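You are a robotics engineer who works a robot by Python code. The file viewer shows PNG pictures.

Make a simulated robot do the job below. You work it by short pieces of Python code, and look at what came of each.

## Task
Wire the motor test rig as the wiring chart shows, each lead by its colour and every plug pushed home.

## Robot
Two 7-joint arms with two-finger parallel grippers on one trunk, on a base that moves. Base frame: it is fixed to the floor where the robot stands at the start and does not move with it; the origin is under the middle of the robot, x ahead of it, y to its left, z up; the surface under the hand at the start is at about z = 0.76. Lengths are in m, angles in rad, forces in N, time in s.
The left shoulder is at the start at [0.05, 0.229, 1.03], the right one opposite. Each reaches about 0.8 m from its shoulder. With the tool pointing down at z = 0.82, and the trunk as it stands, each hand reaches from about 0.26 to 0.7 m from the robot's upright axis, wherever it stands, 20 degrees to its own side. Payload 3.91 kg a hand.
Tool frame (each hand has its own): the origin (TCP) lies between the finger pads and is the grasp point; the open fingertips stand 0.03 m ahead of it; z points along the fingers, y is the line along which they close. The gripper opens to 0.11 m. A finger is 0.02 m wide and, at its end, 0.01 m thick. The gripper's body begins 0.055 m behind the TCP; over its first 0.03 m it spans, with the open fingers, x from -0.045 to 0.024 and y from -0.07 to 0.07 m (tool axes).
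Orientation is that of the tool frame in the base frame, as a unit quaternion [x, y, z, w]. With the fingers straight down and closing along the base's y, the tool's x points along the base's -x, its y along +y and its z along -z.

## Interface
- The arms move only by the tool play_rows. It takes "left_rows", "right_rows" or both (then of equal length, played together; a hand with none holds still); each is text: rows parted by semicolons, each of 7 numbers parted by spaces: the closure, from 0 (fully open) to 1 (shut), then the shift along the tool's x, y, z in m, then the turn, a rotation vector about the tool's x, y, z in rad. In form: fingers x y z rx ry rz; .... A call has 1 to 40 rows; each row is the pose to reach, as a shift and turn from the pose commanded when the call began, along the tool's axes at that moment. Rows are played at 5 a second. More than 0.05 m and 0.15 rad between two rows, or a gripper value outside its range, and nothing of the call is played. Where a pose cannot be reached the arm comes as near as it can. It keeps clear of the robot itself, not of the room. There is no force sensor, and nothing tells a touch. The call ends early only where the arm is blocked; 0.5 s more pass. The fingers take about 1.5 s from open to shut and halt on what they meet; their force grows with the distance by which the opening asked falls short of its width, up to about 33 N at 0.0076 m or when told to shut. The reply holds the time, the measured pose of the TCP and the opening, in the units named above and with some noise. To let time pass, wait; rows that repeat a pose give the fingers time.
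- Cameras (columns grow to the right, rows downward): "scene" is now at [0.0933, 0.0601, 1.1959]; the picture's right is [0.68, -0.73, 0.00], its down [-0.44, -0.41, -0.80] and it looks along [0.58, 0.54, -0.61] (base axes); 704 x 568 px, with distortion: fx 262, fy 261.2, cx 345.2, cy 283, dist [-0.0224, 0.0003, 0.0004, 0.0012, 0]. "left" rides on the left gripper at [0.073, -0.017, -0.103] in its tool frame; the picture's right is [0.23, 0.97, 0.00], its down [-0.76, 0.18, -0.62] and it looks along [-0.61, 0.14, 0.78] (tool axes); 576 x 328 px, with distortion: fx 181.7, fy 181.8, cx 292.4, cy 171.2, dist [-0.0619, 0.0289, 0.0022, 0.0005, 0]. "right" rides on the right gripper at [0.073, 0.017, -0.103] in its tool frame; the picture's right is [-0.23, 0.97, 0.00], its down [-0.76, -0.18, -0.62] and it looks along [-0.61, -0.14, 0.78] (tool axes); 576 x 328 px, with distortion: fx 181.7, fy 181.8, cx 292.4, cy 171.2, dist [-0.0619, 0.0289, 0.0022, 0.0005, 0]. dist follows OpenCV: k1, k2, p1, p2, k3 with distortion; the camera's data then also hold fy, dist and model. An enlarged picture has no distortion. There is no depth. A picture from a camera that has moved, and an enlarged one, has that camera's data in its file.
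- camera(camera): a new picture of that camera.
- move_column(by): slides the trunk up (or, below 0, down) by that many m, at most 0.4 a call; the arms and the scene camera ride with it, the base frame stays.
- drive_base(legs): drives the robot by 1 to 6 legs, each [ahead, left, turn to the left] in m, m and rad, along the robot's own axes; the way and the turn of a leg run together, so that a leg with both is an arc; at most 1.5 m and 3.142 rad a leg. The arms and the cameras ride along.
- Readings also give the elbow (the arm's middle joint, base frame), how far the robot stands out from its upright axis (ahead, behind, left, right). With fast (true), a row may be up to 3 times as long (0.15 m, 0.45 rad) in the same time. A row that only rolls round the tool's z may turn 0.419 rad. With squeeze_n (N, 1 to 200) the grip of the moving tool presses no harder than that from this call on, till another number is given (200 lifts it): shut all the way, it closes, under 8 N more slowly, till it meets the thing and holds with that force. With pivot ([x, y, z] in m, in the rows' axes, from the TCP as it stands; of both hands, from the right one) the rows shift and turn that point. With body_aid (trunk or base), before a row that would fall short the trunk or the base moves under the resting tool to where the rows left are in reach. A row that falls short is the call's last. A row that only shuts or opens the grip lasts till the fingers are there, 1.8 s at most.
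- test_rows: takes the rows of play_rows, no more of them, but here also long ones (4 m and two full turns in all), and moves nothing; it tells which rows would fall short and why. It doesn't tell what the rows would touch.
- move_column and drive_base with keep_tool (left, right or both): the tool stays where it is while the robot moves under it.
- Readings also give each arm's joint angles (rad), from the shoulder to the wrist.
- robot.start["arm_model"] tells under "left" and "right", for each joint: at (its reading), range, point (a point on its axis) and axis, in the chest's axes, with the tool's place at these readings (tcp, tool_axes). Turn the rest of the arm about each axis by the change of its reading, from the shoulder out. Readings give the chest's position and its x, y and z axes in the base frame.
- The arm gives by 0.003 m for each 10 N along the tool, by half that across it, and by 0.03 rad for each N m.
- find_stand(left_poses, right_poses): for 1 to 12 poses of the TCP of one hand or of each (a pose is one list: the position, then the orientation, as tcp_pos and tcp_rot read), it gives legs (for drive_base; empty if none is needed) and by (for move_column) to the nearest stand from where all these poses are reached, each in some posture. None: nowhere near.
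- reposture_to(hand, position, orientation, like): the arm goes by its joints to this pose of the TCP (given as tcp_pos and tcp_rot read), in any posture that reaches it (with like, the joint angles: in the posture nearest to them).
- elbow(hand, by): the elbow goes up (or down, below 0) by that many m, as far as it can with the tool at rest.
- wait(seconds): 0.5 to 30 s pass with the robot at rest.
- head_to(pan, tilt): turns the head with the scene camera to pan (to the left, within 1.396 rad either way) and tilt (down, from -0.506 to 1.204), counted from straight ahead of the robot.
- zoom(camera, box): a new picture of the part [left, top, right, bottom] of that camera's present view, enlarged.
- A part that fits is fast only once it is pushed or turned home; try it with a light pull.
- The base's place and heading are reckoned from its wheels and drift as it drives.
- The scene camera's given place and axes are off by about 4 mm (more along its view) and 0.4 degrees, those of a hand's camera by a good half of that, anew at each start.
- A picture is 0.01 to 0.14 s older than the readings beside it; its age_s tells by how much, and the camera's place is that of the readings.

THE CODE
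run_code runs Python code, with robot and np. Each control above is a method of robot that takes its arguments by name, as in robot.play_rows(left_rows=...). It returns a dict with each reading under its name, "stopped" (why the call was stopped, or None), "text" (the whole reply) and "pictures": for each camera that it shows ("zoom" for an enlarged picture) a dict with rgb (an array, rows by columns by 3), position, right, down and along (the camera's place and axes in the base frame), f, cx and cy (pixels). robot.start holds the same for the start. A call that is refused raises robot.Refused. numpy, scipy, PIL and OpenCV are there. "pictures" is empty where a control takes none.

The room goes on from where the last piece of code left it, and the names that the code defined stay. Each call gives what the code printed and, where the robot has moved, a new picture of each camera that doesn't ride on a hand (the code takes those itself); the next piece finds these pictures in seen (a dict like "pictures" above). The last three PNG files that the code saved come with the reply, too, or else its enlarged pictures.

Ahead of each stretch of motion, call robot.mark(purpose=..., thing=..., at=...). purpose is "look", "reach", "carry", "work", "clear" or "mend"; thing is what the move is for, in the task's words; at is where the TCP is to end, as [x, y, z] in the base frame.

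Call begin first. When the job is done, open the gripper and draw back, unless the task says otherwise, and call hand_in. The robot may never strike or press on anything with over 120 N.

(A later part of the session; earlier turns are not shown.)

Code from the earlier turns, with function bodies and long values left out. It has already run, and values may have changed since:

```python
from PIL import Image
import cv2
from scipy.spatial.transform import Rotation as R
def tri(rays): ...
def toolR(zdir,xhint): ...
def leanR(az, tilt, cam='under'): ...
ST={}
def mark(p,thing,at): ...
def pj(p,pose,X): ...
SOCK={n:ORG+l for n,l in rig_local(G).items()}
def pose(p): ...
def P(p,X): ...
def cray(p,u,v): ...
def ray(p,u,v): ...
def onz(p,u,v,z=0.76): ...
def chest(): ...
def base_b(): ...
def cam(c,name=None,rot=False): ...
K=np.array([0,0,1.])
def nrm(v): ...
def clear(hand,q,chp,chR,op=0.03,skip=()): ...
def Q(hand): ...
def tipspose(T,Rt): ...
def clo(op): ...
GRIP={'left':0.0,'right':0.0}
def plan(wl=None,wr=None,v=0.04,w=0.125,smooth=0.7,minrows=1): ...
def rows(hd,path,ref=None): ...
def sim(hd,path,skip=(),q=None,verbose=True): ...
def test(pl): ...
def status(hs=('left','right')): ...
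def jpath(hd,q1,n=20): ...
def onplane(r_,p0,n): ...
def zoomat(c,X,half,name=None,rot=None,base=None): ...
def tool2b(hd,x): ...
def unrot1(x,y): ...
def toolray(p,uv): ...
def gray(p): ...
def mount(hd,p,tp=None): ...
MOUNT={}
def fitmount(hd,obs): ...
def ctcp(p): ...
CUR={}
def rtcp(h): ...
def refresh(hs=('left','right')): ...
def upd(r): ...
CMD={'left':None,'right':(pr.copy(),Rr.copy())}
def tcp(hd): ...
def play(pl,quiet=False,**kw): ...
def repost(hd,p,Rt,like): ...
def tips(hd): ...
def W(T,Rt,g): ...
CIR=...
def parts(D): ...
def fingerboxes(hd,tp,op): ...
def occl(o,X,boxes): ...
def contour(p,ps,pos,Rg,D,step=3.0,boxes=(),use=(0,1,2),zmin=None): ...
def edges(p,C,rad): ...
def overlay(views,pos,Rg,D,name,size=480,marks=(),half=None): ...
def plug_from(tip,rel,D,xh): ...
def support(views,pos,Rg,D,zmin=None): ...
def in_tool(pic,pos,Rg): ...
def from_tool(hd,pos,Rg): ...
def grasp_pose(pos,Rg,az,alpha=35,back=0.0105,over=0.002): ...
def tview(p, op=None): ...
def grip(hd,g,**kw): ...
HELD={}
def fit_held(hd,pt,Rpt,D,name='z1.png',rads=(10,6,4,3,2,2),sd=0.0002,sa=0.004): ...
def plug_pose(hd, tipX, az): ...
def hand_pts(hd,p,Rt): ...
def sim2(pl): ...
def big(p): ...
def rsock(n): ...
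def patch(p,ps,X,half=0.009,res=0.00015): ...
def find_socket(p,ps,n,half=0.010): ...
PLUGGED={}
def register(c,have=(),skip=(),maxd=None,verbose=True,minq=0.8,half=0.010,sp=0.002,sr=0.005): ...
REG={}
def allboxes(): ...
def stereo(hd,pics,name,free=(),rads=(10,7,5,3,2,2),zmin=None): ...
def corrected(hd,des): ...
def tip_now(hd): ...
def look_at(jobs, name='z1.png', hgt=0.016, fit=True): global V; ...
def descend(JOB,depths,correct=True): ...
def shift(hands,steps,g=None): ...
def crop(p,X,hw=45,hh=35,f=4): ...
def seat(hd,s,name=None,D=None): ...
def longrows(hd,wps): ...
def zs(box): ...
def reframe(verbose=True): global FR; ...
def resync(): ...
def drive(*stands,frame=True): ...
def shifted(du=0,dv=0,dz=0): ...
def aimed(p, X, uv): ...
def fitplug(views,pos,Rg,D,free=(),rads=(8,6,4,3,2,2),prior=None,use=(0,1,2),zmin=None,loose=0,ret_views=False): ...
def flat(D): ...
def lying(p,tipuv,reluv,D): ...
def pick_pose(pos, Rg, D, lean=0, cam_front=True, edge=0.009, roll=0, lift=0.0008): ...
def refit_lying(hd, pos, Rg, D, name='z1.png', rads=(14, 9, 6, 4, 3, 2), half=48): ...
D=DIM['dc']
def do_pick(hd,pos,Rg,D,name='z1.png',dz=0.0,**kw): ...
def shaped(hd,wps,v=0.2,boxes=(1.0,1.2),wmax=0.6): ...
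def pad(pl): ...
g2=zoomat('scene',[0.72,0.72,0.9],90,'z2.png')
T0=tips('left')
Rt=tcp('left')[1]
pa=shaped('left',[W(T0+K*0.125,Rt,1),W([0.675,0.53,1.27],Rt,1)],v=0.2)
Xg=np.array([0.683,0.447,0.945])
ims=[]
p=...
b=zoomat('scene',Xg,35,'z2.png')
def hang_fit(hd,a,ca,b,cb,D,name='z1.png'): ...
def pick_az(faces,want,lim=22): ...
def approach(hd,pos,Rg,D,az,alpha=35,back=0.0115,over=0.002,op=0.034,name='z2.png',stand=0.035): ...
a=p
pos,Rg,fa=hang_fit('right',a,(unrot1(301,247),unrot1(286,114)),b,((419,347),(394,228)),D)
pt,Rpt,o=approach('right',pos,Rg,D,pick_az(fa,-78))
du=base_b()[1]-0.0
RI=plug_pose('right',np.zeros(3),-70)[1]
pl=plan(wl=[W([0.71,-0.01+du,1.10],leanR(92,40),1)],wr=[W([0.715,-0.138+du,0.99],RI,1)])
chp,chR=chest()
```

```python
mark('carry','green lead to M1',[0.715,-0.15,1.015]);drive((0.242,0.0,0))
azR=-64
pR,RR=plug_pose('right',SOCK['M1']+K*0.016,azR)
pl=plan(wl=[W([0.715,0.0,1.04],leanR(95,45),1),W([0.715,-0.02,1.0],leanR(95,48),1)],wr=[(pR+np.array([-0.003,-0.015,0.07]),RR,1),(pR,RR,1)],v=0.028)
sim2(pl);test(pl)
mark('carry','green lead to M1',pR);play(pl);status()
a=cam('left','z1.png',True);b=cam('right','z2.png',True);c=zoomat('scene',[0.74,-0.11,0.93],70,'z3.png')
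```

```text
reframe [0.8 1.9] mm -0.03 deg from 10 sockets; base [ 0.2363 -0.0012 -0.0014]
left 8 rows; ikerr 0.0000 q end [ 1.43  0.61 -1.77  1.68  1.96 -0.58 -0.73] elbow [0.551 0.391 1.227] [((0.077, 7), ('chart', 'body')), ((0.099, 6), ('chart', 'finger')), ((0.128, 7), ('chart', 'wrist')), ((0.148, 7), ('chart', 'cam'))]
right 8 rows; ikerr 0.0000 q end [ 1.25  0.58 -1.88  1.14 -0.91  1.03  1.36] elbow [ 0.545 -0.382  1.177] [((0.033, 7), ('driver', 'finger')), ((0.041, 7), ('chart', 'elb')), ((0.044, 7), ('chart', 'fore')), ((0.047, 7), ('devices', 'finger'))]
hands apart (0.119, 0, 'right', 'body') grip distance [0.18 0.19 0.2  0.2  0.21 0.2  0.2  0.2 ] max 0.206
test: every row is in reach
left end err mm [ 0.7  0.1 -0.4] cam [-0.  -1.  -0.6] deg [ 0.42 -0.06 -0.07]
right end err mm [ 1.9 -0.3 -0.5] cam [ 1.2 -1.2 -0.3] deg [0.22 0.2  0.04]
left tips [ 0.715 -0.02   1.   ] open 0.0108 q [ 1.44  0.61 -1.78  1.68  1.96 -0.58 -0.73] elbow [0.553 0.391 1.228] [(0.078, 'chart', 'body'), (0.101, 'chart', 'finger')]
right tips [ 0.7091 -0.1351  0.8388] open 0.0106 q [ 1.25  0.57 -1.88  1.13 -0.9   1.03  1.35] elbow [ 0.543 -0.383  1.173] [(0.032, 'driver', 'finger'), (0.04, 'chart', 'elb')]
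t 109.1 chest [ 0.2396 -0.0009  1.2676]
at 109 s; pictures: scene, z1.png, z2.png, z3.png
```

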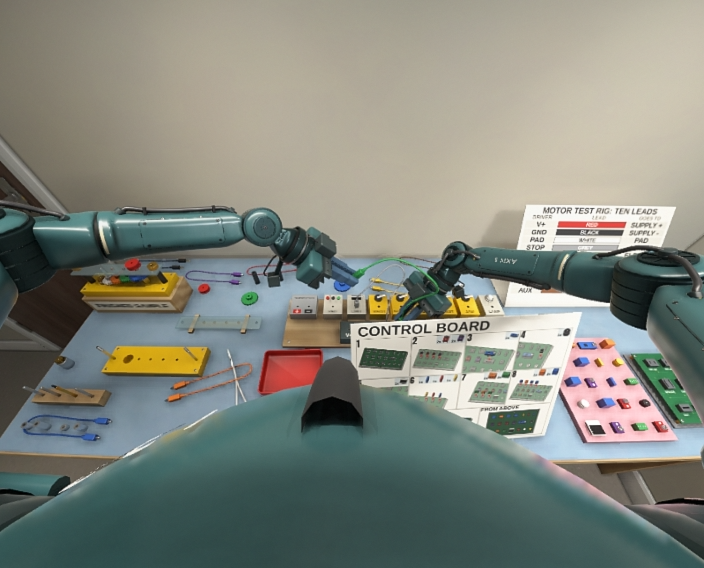

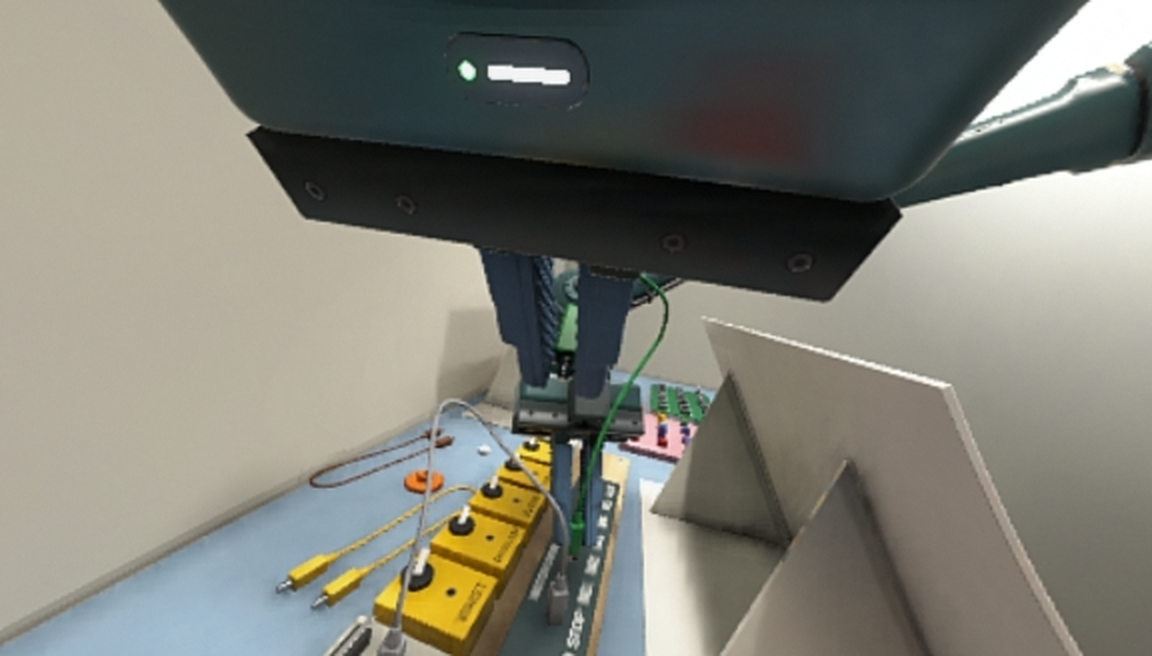

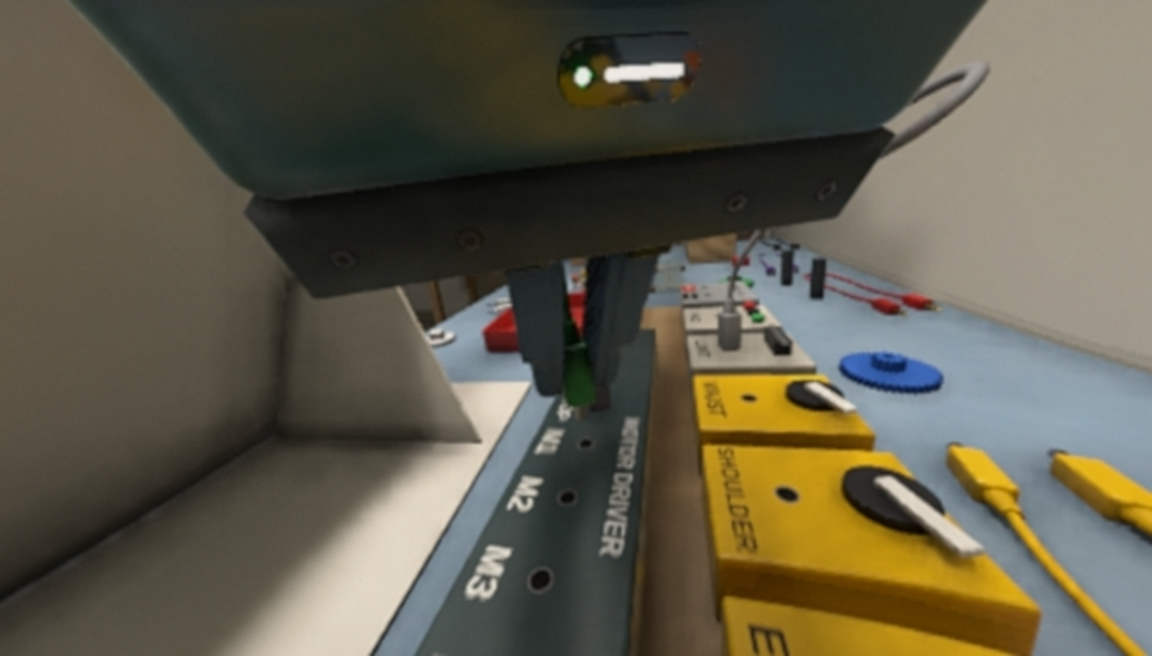

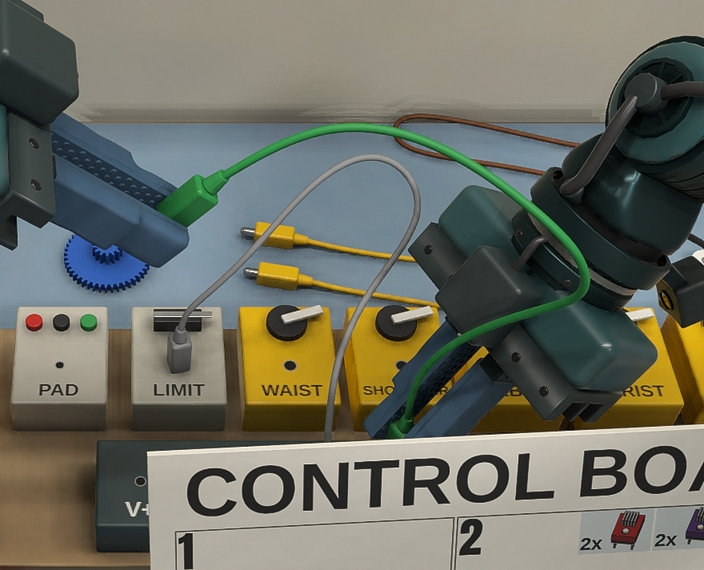

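```python
def hover_fit(hd,s,others=None,name='z1.png',hgt=0.028,accept=True):
    pics=[]
    for c in [hd]+list(others if others is not None else [('left' if hd=='right' else 'right')]):
        p=zoomat(c,SOCK[s]+K*hgt,58 if c=='scene' else 48);ps,obs=register(c,have=[p]);
        if c==hd or len(obs)>=3: pics.append(p)
    o,pt,Rpt=stereo(hd,pics,name)
    if accept: HELD[hd].update(pos=pt,R=Rpt)
    t,ax=tip_now(hd);print(s,'tip-socket mm',((t-SOCK[s])*1000).round(2))
    return o,pt,Rpt
oR=hover_fit('right','M1',accept=False)
```

```text
right reg shift mm [-1.4 -1.5 -1.3] deg [-0.06 -0.1  -0.21] M1(0.88,0.3px) M2(0.83,0.4px) M3(0.82,0.3px) PAD(0.83,0.3px) WAIST(0.98,0.3px) SHOULDER(0.96,0.1px)
left reg shift mm [-0.1 -0.1 -0.5] deg [-0.03  0.02  0.07] WAIST(0.96,0.1px) SHOULDER(0.97,0.3px) ELBOW(0.97,0.2px)
right in tool [11.69  0.1  34.81] was [10.02 -0.41 38.32] alpha 36.2 axis [ 0.015 -0.01  -1.   ] support [0.78, 0.53]
M1 tip-socket mm [ 0.43 -2.37 14.32]
at 109 s; pictures: z1.png
```

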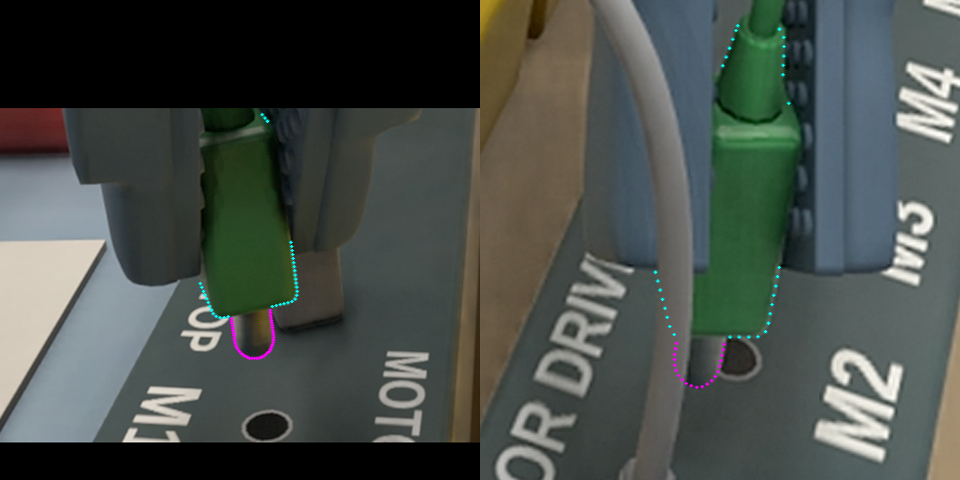

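```python
HELD['right'].update(pos=oR[1],R=oR[2])
def look1(hd,s,name='z1.png',hgt=0.014,other=True):
    ot='left' if hd=='right' else 'right';pics=[]
    for c in [hd]+([ot] if other else []):
        p=zoomat(c,SOCK[s]+K*hgt,48,base=CUR[c]);ps,obs=register(c,have=[p],skip=[s],verbose=False)
        if c==hd: n_=[o_[1] for o_ in obs]
        pics.append(p)
    t,ax=tip_now(hd);print(hd,s,'tip-socket mm',((t-SOCK[s])*1000).round(2),'axis',ax.round(3),'by',n_)
    ims=[];tp,tR=ctcp(REG[hd]);Hh=HELD[hd]
    for p in pics:
        ps=pose(p);size=440;c=pj(p,ps,SOCK[s]+K*0.012);hf=p['f']*0.026/np.linalg.norm(SOCK[s]-ps[0]);sg=-size/(2*hf);M=np.array([[sg,0,size/2-sg*c[0]],[0,sg,size/2-sg*c[1]]])
        im=cv2.warpAffine(p['rgb'],M,(size,size),flags=cv2.INTER_CUBIC);im=(255*(im/255.)**0.7).astype(np.uint8)
        for cc in contour(p,ps,tp+tR@Hh['pos'],tR@Hh['R'],Hh['D'],boxes=allboxes(),step=6,zmin=SOCK[s][2]-0.0005):
            q=M@np.r_[cc[4],1];cv2.circle(im,(int(q[0]*4),int(q[1]*4)),4,(0,255,255),-1,cv2.LINE_AA,2)
        for X in SOCK[s]+CIR[::2]*(rsock(s)+0.0007):
            q=M@np.r_[P(p,X),1];cv2.circle(im,(int(q[0]*4),int(q[1]*4)),3,(255,0,255),-1,cv2.LINE_AA,2)
        ims.append(im)
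    if name: Image.fromarray(np.concatenate(ims,1)).save(name)
    return t-SOCK[s]
def align(hd,s,az,h=0.003,name='z1.png'):
    tg=corrected(hd,plug_pose(hd,SOCK[s]+K*h,az));pl=plan(**{'w'+hd[0]:[tg+(1,)]},v=0.008,w=0.04);play(pl,quiet=True);return look1(hd,s,name)
mark('carry','green lead to M1',tcp('right')[0]-K*0.012)
e=align('right','M1',azR)
```

```text
right M1 tip-socket mm [ 0.37 -0.94  3.53] axis [ 0.005 -0.001 -1.   ] by ['M2', 'M3', 'S+', 'S-', 'WAIST', 'SHOULDER']
at 110 s; pictures: scene, z1.png
```

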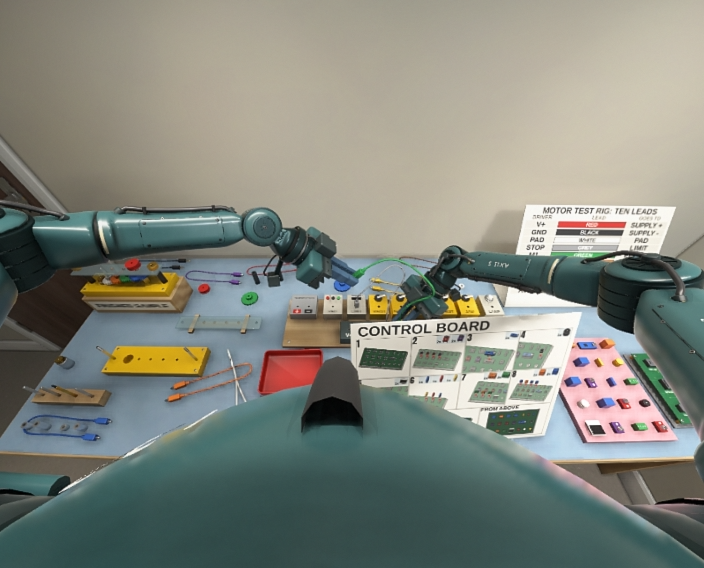

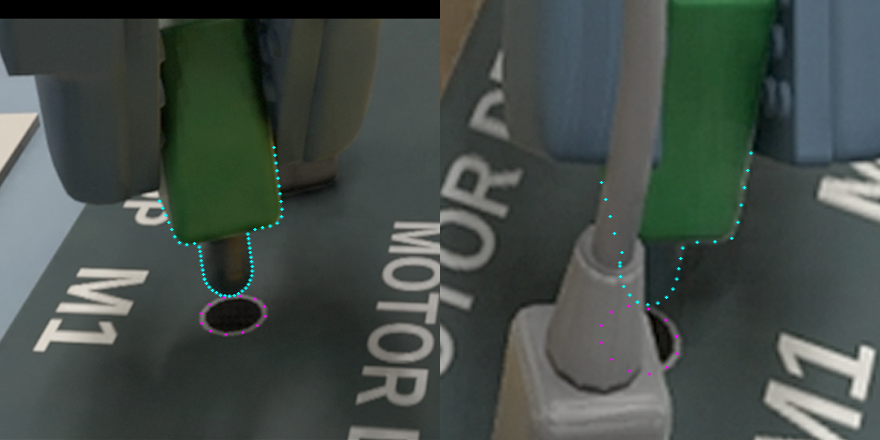

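```python
def enter(hd,s,name='z1.png'):
    pl=descend({hd:s},[None,None,0.001,0.0035,0.006]);play(pl,quiet=True);return look1(hd,s,name)
def home(hd,s,cmd_depth=0.006,over=0.007,name='z2.png'):
    Lp=HELD[hd]['D']['Lp'];tot=Lp+over-cmd_depth;n=int(np.ceil(tot/0.003))
    play(shift([hd],[-K*tot*(i+1)/n for i in range(n)]),quiet=True) if False else upd_play(shift([hd],[-K*tot*(i+1)/n for i in range(n)]))
    e1=look1(hd,s,None,other=False)
    upd_play(shift([hd],[K*0.003,K*0.006,K*(over+0.0016)]))
    e2=look1(hd,s,name)
    print('pressed depth %.2f, after the pull %.2f, pin %.1f'%(-e1[2]*1000,-e2[2]*1000,Lp*1000));return -e2[2]-Lp
def upd_play(pl):
    r=upd(robot.play_rows(**{hd+'_rows':rows(hd,pa) for hd,pa in pl.items()}))
    for hd,pa in pl.items():
        CMD[hd]=(pa[-1][0].copy(),pa[-1][1].copy());GRIP[hd]=pa[-1][2];print(hd,'give mm',((rtcp(hd)[0]-CMD[hd][0])*1000).round(1))
    if r.get('stopped'): print(r['text'][:500])
    return r
mark('work','green lead plug into M1',tcp('right')[0]-K*0.013)
e=enter('right','M1')
if e[2]<-0.0025 and np.linalg.norm(e[:2])<0.0012: home('right','M1')
```

```text
right no sockets
right M1 tip-socket mm [ 0.37 -0.94  3.53] axis [ 0.005 -0.001 -1.   ] by []
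at 112 s; pictures: scene, z1.png
```

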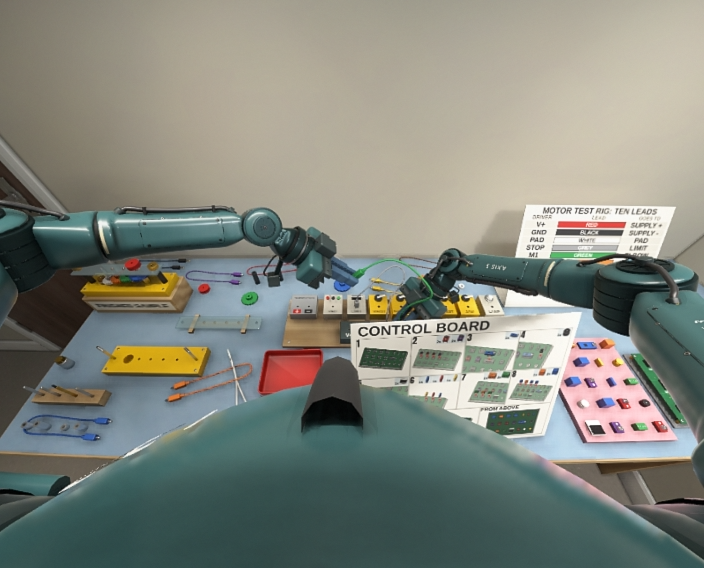

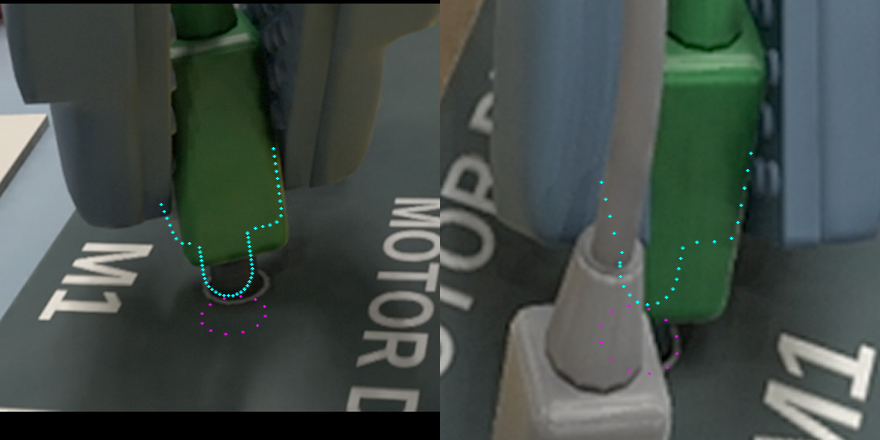

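```python
b=cam('right','z2.png',True);ps0=pose(b);print(ps0[0],ctcp(b)[0]-tcp('right')[0],rtcp('right')[0]-tcp('right')[0])
ims=[]
for n in ['M2','M3','WAIST','SHOULDER']:
    p=zoomat('right',SOCK[n],48,base=b);uv,q=find_socket(p,ps0,n);print(n,q,None if uv is None else uv-P(p,SOCK[n]))
    im,s=patch(p,ps0,SOCK[n],0.01,0.00007);ims.append(np.clip(im*16,0,255).astype(np.uint8))
Image.fromarray(np.concatenate(ims,1)).save('z1.png')
```

```text
[ 0.7512 -0.2636  0.8844] [ 0.0007 -0.0013  0.0037] [ 0.0001 -0.0019  0.0019]
M2 0.7977800369262695 [-3.7905 31.6383]
M3 0.750032901763916 [-7.9892 44.2121]
WAIST 0 None
SHOULDER 0 None
at 112 s; pictures: z2.png, z1.png
```

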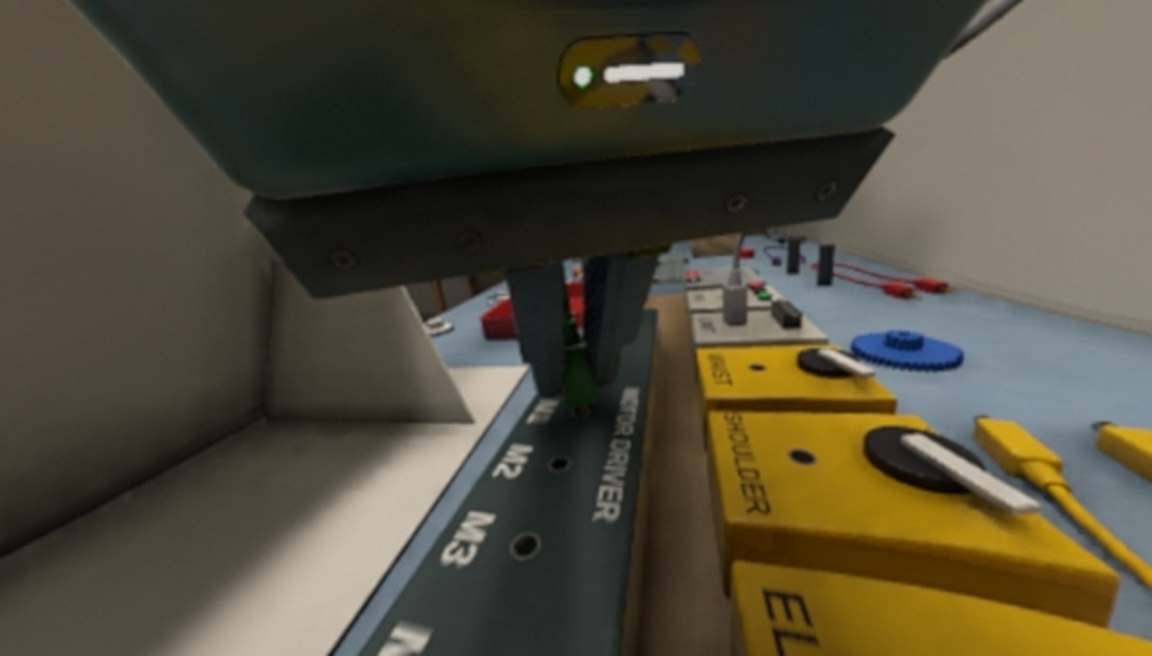

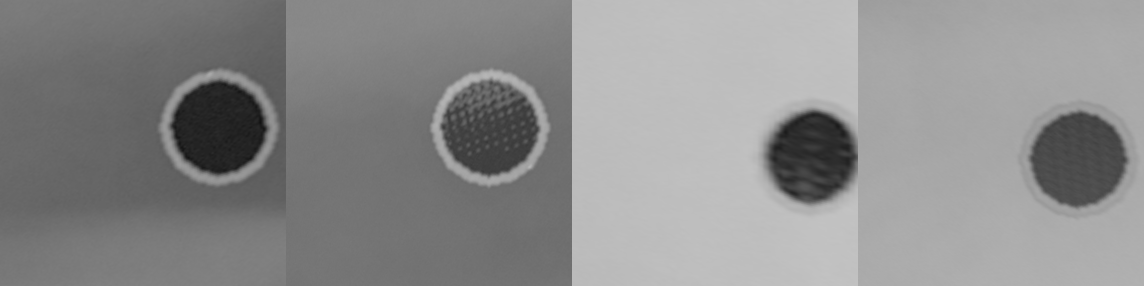

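```python
def rsock(n): return 0.0023 if n in('dPAD','STOP','PAD','LIMIT') else 0.00255 if n in('V+','GND','S+','S-') else 0.0033
_reg=register
def register(c,have=(),skip=(),maxd=None,verbose=True,minq=0.78,half=0.019,sp=0.002,sr=0.005): return _reg(c,have,skip,maxd,verbose,minq,half,sp,sr)
register('right',skip=['M1'])
e=look1('right','M1')
if e[2]<-0.0025 and np.linalg.norm(e[:2])<0.0012: home('right','M1')
```

```text
right reg shift mm [-0.6 -2.5 -2.6] deg [ 0.12 -0.18 -0.14] M2(0.97,0.4px) M3(0.92,0.3px) S+(0.93,0.2px) S-(0.94,0.1px) WAIST(0.99,0.4px) SHOULDER(0.99,0.2px)
right M1 tip-socket mm [ 0.05 -0.14 -3.61] axis [ 0.006  0.001 -1.   ] by ['M2', 'M3', 'S+', 'S-', 'WAIST', 'SHOULDER']
right give mm [ 1.5 -1.6  6.8]
right M1 tip-socket mm [ 0.03 -0.12 -9.74] axis [ 0.004  0.003 -1.   ] by ['M2', 'M3', 'S-', 'WAIST', 'SHOULDER']
right give mm [ 1.4 -1.2 -1.7]
right M1 tip-socket mm [ 0.05 -0.18 -9.8 ] axis [ 0.006 -0.006 -1.   ] by ['M2', 'M3', 'S-', 'WAIST', 'SHOULDER']
pressed depth 9.74, after the pull 9.80, pin 9.9
at 114 s; pictures: scene, z1.png, z2.png
```

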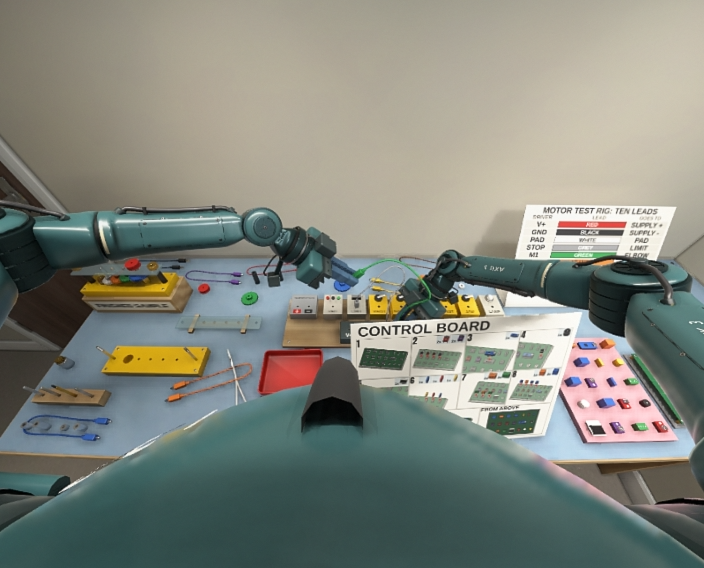

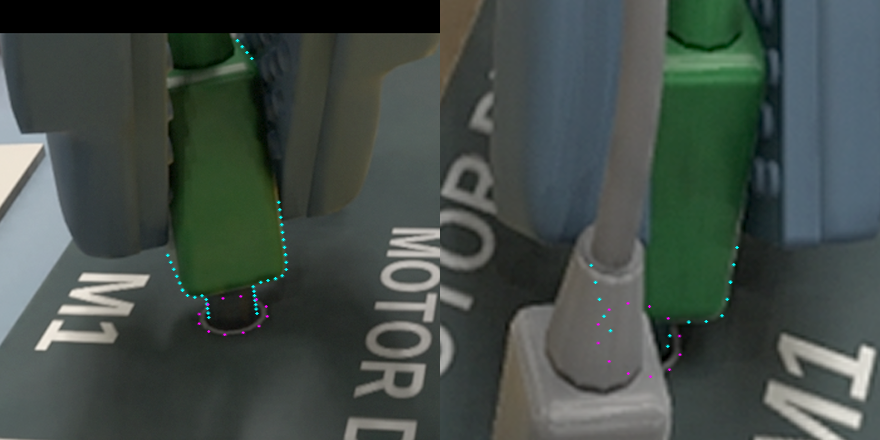

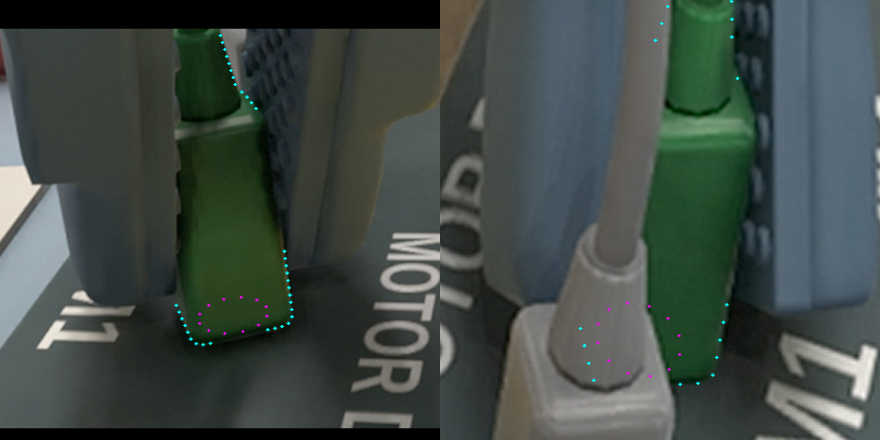

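```python
def release(hd,s,colour,op=0.019):
    PLUGGED[s]=colour;upd(robot.play_rows(**{hd+'_rows':rows(hd,shift([hd],[-K*0.0016],g=clo(op))[hd])}));CMD[hd]=(CMD[hd][0]-K*0.0016,CMD[hd][1]);GRIP[hd]=clo(op)
def present(hd,Xp,az):
    # tool pose that holds the plug upright with its front face at Xp, the hand lying toward azimuth az
    Hh=HELD[hd];z=Hh['R'][:,2];Rl_=toolR(z,[0,0,-1]);Rw=toolR(-K,[np.cos(np.radians(az)),np.sin(np.radians(az)),0]);Rt=Rw@Rl_.T
    return np.asarray(Xp)-Rt@Hh['pos'],Rt
mark('clear','green lead plug in M1',[0.735,-0.22,1.08]);release('right','M1','green')
Xp=np.array([0.725,-0.125,1.035]);azI=-85
pF,RF=present('left',Xp,azI+180);TI,RI=grasp_pose(Xp,toolR(-K,[1,0,0]),azI,35,0.0155,0.001)
p0,R0=tcp('right');pl0,Rl0=tcp('left');eI=np.array([np.cos(np.radians(azI)),np.sin(np.radians(azI)),0])
pl=plan(wl=[(pl0,Rl0,1),W([0.72,-0.05,1.025],leanR(95,70),1),(pF,RF,1)],
        wr=[(p0-0.035*R0[:,2]+K*0.005,R0,clo(0.02)),W([0.735,-0.225,0.95],leanR(-75,35),clo(0.026)),W(TI+0.075*eI+K*0.02,RI,clo(0.026))],v=0.033)
sim2(pl);test(pl)
mark('reach','green lead, plug in the left hand',pl['right'][-1][0]);play(pl);status()
a=cam('left','z1.png',True);b=cam('right','z2.png',True);c=zoomat('scene',Xp,70,'z3.png')
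```

```text
left 11 rows; ikerr 0.0000 q end [ 0.76  0.31 -1.1   1.36  2.42 -0.62 -1.65] elbow [0.501 0.307 1.056] [((0.056, 8), ('chart', 'body')), ((0.078, 10), ('chart', 'wrist')), ((0.099, 0), ('chart', 'finger')), ((0.099, 9), ('chart', 'cam'))]
right 11 rows; ikerr 0.0000 q end [ 1.71  0.95 -1.83  1.55 -0.9   1.17  1.91] elbow [ 0.483 -0.471  1.291] [((0.015, 0), ('driver', 'finger')), ((0.026, 0), ('chart', 'elb')), ((0.032, 0), ('chart', 'fore')), ((0.033, 0), ('devices', 'finger'))]
hands apart (0.068, 10, 'left', 'finger') grip distance [0.22 0.21 0.2  0.2  0.2  0.19 0.17 0.14 0.11 0.1  0.1 ] max 0.218
test: every row is in reach
left end err mm [-0.1 -0.2 -0.1] cam [ 0.1 -0.2 -0.3] deg [-0.17  0.19  0.14]
right end err mm [ 1.8 -0.5  0. ] cam [ 1.   0.  -0.3] deg [-0.08  0.19  0.09]
left tips [ 0.7257 -0.1305  1.0332] open 0.0108 q [ 0.75  0.31 -1.08  1.36  2.41 -0.62 -1.63] elbow [0.5   0.308 1.052] [(0.056, 'chart', 'body'), (0.077, 'chart', 'wrist')]
right tips [ 0.7314 -0.1987  1.0705] open 0.0252 q [ 1.72  0.95 -1.84  1.54 -0.9   1.18  1.9 ] elbow [ 0.485 -0.467  1.293] [(0.116, 'chart', 'finger'), (0.121, 'chart', 'body')]
t 117.1 chest [ 0.2387 -0.0007  1.2687]
at 117 s; pictures: scene, z1.png, z2.png, z3.png
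```

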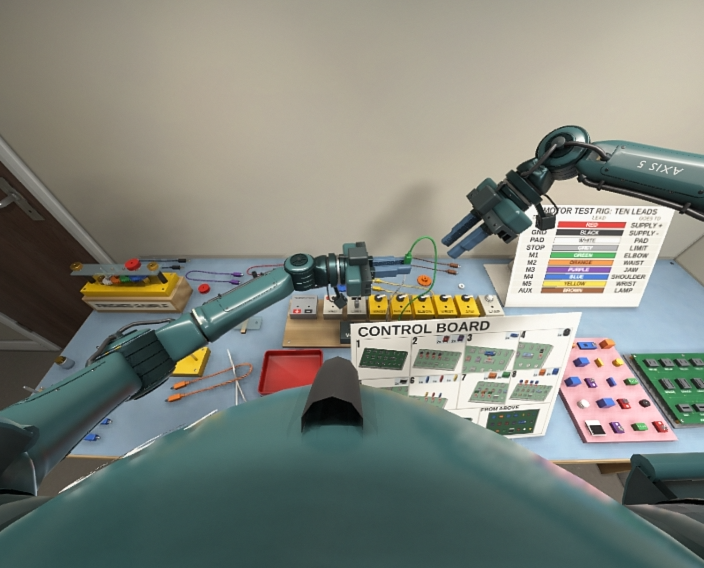

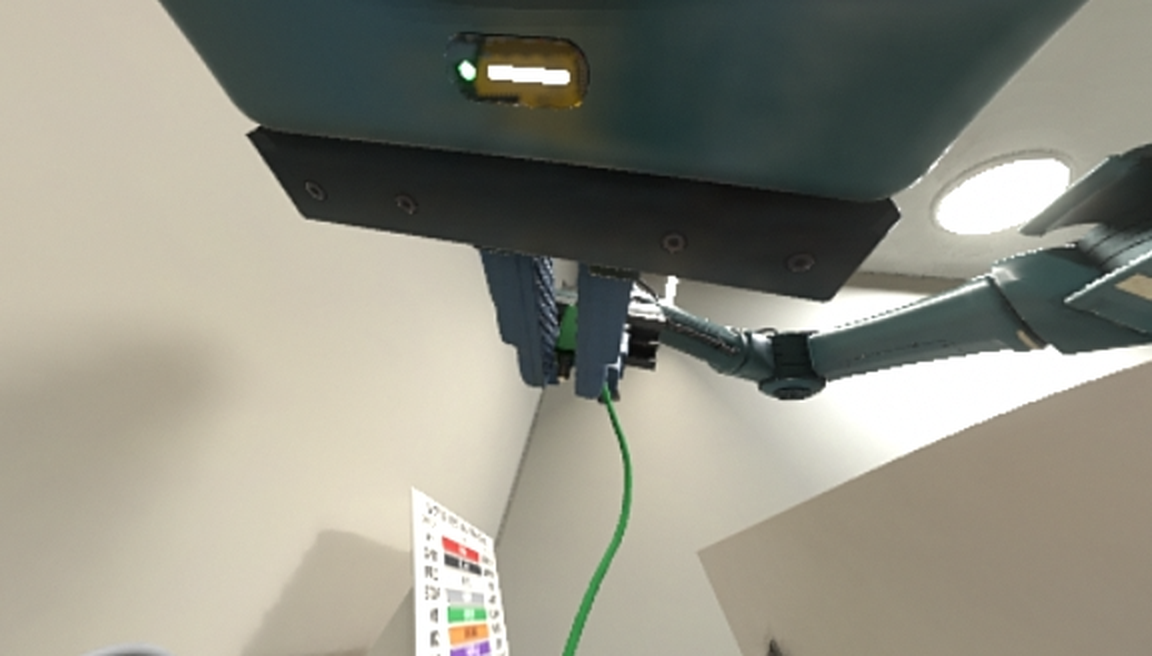

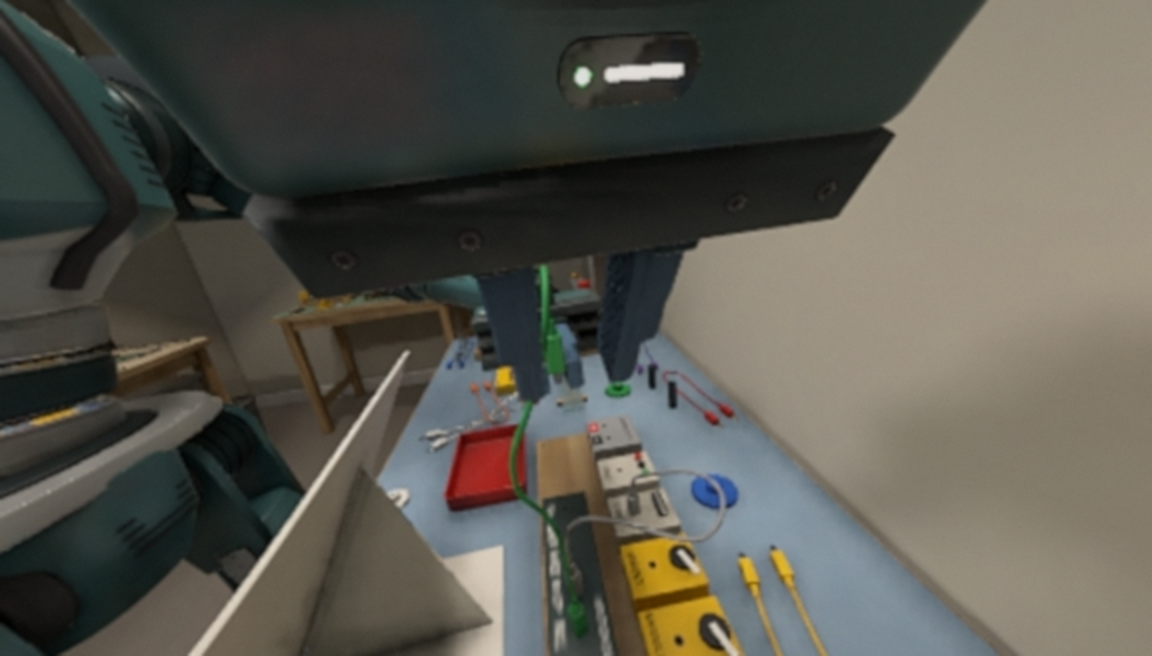

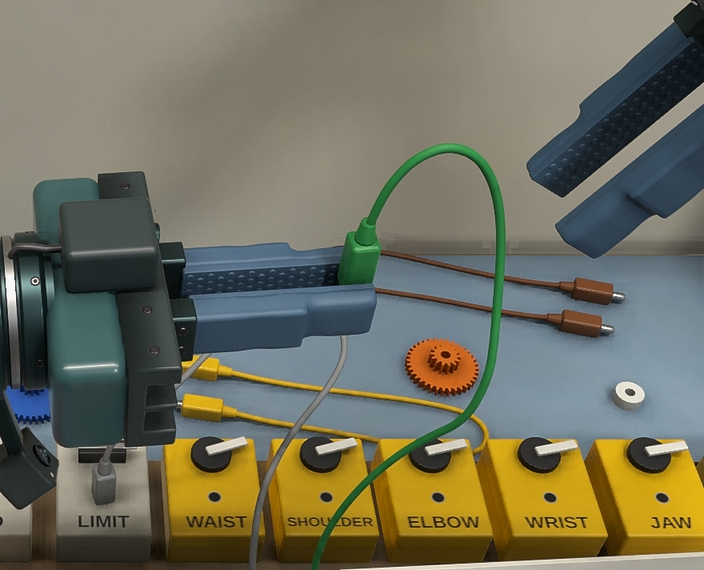

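```python
HUE=dict(green=(50,80,90),orange=(5,17,130),purple=(125,150,70),blue=(105,122,150),yellow=(18,32,130),brown=(4,16,90),red=(-8,4,130))
def cmask(p,col):
    hsv=cv2.cvtColor(p['rgb'],cv2.COLOR_RGB2HSV).astype(int);lo,hi,s=HUE[col];h_=hsv[...,0];h_=np.where(h_>165,h_-180,h_)
    return ((h_>=lo)&(h_<=hi)&(hsv[...,1]>s)&(hsv[...,2]>25)).astype(np.uint8)
def carve(pics,col,lo,hi,s=0.002,dil=3):
    ax=[np.arange(a_,b_,s) for a_,b_ in zip(lo,hi)];X=np.stack(np.meshgrid(*ax,indexing='ij'),-1).reshape(-1,3)
    for p in pics:
        m=cv2.dilate(cmask(p,col),np.ones((dil,dil),np.uint8));uv=np.round(np.atleast_2d(P(p,X))).astype(int);ok=(uv[:,0]>=0)&(uv[:,0]<m.shape[1])&(uv[:,1]>=0)&(uv[:,1]<m.shape[0])
        X=X[ok];uv=uv[ok];X=X[m[uv[:,1],uv[:,0]]>0]
    return X
zl_=zoomat('left',Xp+np.array([-0.02,-0.04,-0.03]),110);zr_=zoomat('right',Xp+np.array([-0.01,-0.02,-0.01]),110,'z1.png')
for pics in([c,zl_],[c,zr_]):
    X=carve(pics,'green',[0.64,-0.22,0.93],[0.78,-0.10,1.14])
    print([(round(z,2),X[np.abs(X[:,2]-z)<0.003][:,:2].mean(0).round(3).tolist()) for z in np.arange(0.94,1.13,0.02) if (np.abs(X[:,2]-z)<0.003).any()])
```

```text
[(np.float64(0.96), [0.703, -0.167]), (np.float64(0.98), [0.697, -0.174]), (np.float64(1.0), [0.694, -0.178]), (np.float64(1.02), [0.698, -0.18]), (np.float64(1.04), [0.714, -0.158])]
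[(np.float64(0.94), [0.707, -0.155]), (np.float64(0.96), [0.698, -0.158]), (np.float64(0.98), [0.7, -0.175]), (np.float64(1.0), [0.695, -0.179]), (np.float64(1.02), [0.757, -0.14]), (np.float64(1.04), [0.725, -0.131]), (np.float64(1.06), [0.725, -0.132]), (np.float64(1.08), [0.726, -0.153]), (np.float64(1.1), [0.727, -0.155])]
at 117 s; pictures: z1.png
```

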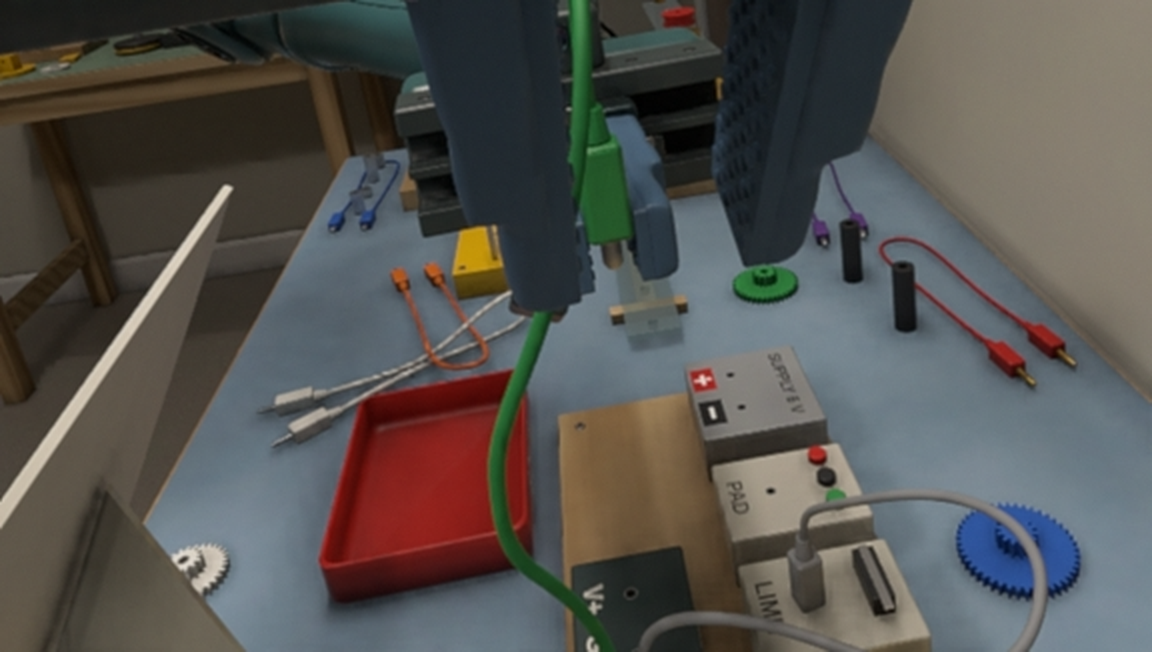

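```python
def present2(hd,Xp,az,front=15,away=0,Hh=None):
    # as present(), with the cable end tipped toward the robot by `front` and toward the holder by `away` degrees
    Hh=Hh or HELD[hd];z=Hh['R'][:,2];Rl_=toolR(z,[0,0,-1]);e=np.array([np.cos(np.radians(az)),np.sin(np.radians(az)),0]);n=np.cross(K,e);n=n if n[0]<0 else -n
    ex=nrm(K+np.tan(np.radians(front))*n+np.tan(np.radians(away))*e);Rw=toolR(-ex,e);Rt=Rw@Rl_.T
    return (np.asarray(Xp)-Rt@Hh['pos'],Rt),Rw
def take_pose(Xp,Rw,alpha=35,back=0.0155,over=0.001):
    ax=Rw[:,2];e=-Rw[:,0];t=np.radians(alpha);Rt=toolR(np.cos(t)*ax-np.sin(t)*e,np.cos(t)*e+np.sin(t)*ax);return Xp-back*ax-over*e,Rt,e
Xp=np.array([0.765,-0.195,1.035])
(pF,RF),Rw=present2('left',Xp,105,front=18,away=8);TI,RI,eI=take_pose(Xp,Rw)
pl=plan(wl=[(pF,RF,1)],wr=[W(TI+0.06*eI+K*0.005,RI,clo(0.026))],v=0.025,w=0.08);sim2(pl);test(pl)
mark('reach','green lead, plug in the left hand',pl['right'][-1][0]);play(pl)
c=zoomat('scene',Xp,70,'z3.png');zr_=zoomat('right',Xp+np.array([-0.01,-0.02,-0.01]),110,'z1.png')
```

```text
left 7 rows; ikerr 0.0000 q end [ 0.68 -0.02 -0.89  1.04  2.36 -0.63 -2.15] elbow [0.493 0.208 1.036] [((0.057, 0), ('chart', 'body')), ((0.063, 6), ('chart', 'fore')), ((0.077, 0), ('chart', 'wrist')), ((0.096, 6), ('knobs', 'cam'))]
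right 7 rows; ikerr 0.0000 q end [ 1.7   1.02 -1.82  1.51 -1.04  1.08  1.56] elbow [ 0.467 -0.483  1.286] [((0.117, 0), ('chart', 'finger')), ((0.119, 0), ('chart', 'body')), ((0.135, 0), ('chart', 'cam')), ((0.17, 0), ('chart', 'wrist'))]
hands apart (0.048, 6, 'left', 'finger') grip distance [0.09 0.09 0.09 0.08 0.08 0.08 0.08] max 0.095
test: every row is in reach
left end err mm [0.3 1.1 0.1] cam [ 1.  -1.1  0.5] deg [0.06 0.23 0.39]
right end err mm [ 0.7 -2.4  1.3] cam [ 1.1 -1.2  1.5] deg [ 0.06 -0.03  0.13]
at 119 s; pictures: scene, z3.png, z1.png
```

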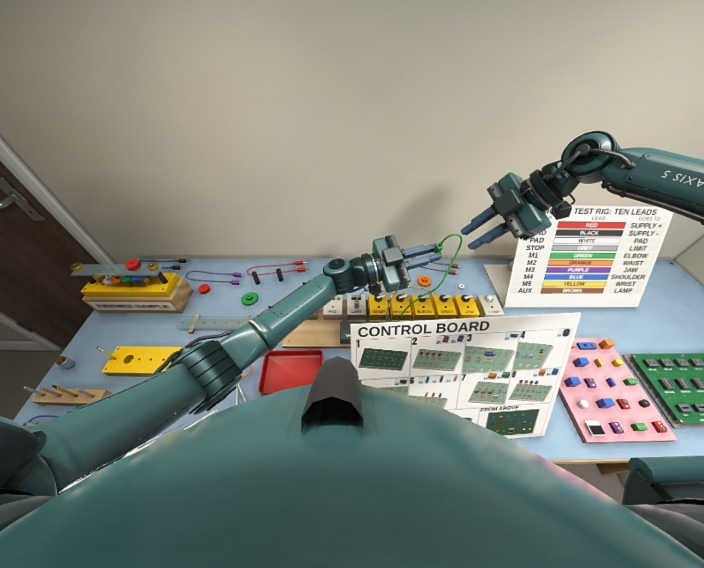

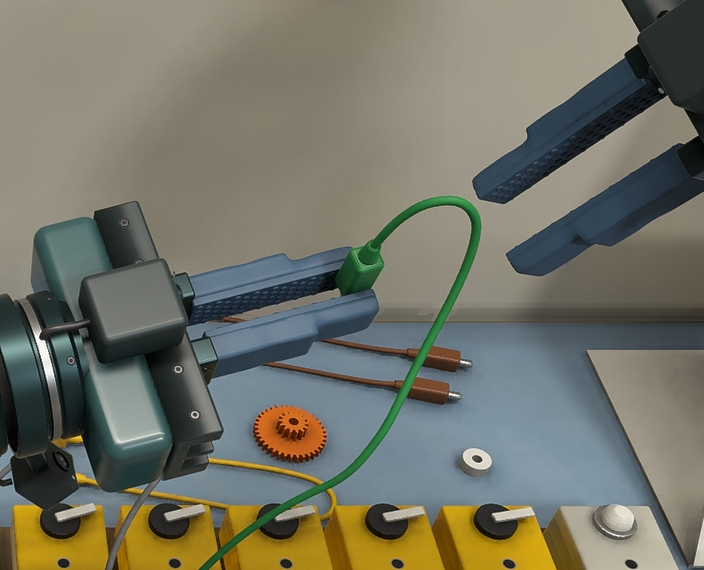

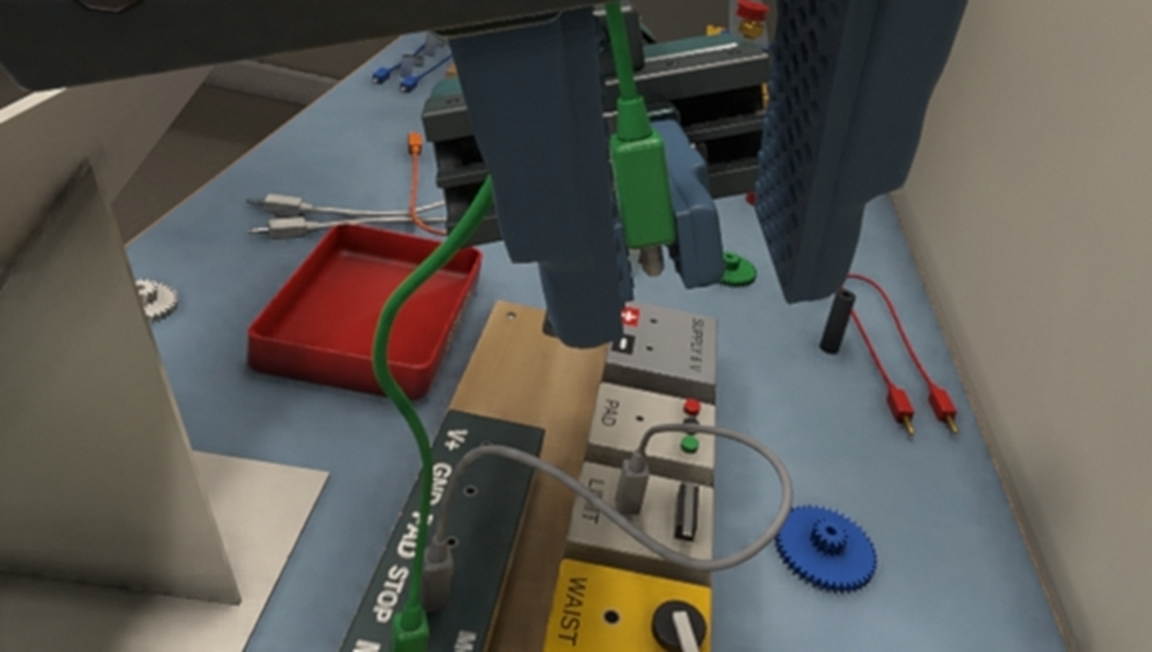

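```python
def see_plug(hd,pos,Rg,D,cams,name='z1.png',rads=(12,8,5,3,2,2),loose=0.0006,reg=True):
    # pos,Rg: rough pose in the bench frame; returns it in hd's commanded frame
    pics=[]
    for c_ in [hd]+cams:
        p=zoomat(c_,pos-Rg[:,2]*0.012,40 if c_=='scene' else 48)
        if reg:
            ps,obs=register(c_,verbose=False)
            if len(obs)>=2: p['pose']=ps
            else: print(c_,'not registered')
        pics.append(p)
    bx=[]
    for h_ in('left','right'): bx+=fingerboxes(h_,ctcp(pics[0]) if h_==hd else tcp(h_),ST[h_+'_opening'])
    o=fitplug([(p,pose(p),bx) for p in pics],pos,Rg,D,rads=rads,loose=loose,prior=lambda p,G_:R.from_matrix(G_@Rg.T).as_rotvec()/0.02)
    print('seen - expected mm',((o[0]-pos)*1000).round(1),'turn',np.degrees(R.from_matrix(o[1]@Rg.T).as_rotvec()).round(1),'support',[round(support([v],*o[:3]),2) for v in o[3]])
    if name: overlay(o[3],*o[:3],name,size=400)
    return from_tool(hd,*in_tool(pics[0],o[0],o[1]))
pos,Rg=see_plug('right',Xp,Rw,D,['scene']);print((pos-Xp)*1000)
TI,RI,eI=take_pose(pos,Rg)
pl=plan(wr=[W(TI+0.012*eI-0.004*Rg[:,2],RI,clo(0.026))],v=0.018);test(pl);play(pl)
def see_own(hd,pos,Rg,D,name='z2.png',sd=0.0005):
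    cp,cR=tcp(hd);pt,Rpt=cR.T@(pos-cp),cR.T@Rg;g=zoomat(hd,tool2b(hd,pt-Rpt[:,2]*0.010),48);vd=nrm(pt-MOUNT[hd][0])
    ot='left' if hd=='right' else 'right';v=tview(g);op_,oR_=tcp(ot);v=(v[0],v[1],v[2]+fingerboxes(ot,(cR.T@(op_-cp),cR.T@oR_),ST[ot+'_opening']))
    o=fitplug([v],pt,Rpt,D,rads=(14,10,6,4,3,2),prior=lambda p,G_:np.r_[(p-pt)@vd/sd*0.5,R.from_matrix(G_@Rpt.T).as_rotvec()/0.01])
    print('expected',(pt*1000).round(1),'seen',(o[0]*1000).round(1),'support %.2f'%support([v],*o[:3]))
    if name: overlay([v],*o[:3],name,size=500)
    return from_tool(hd,o[0],o[1])
pos,Rg=see_own('right',pos,Rg,D)
c=zoomat('scene',Xp,45,'z3.png')
```

```text
seen - expected mm [ 1.  -0.9 -0. ] turn [ 0.1  0.5 -0.7] support [0.79, 0.6]
[0.3109 2.4551 0.1568]
test: every row is in reach
right end err mm [ 0.9 -0.9  0.3] cam [ 2.1 -1.4 -0.3] deg [-0.2  -0.02  0.4 ]
expected [ 2.2  0.  52.3] seen [ 1.7  0.4 52.3] support 0.74
at 120 s; pictures: scene, z1.png, z2.png, z3.png
```

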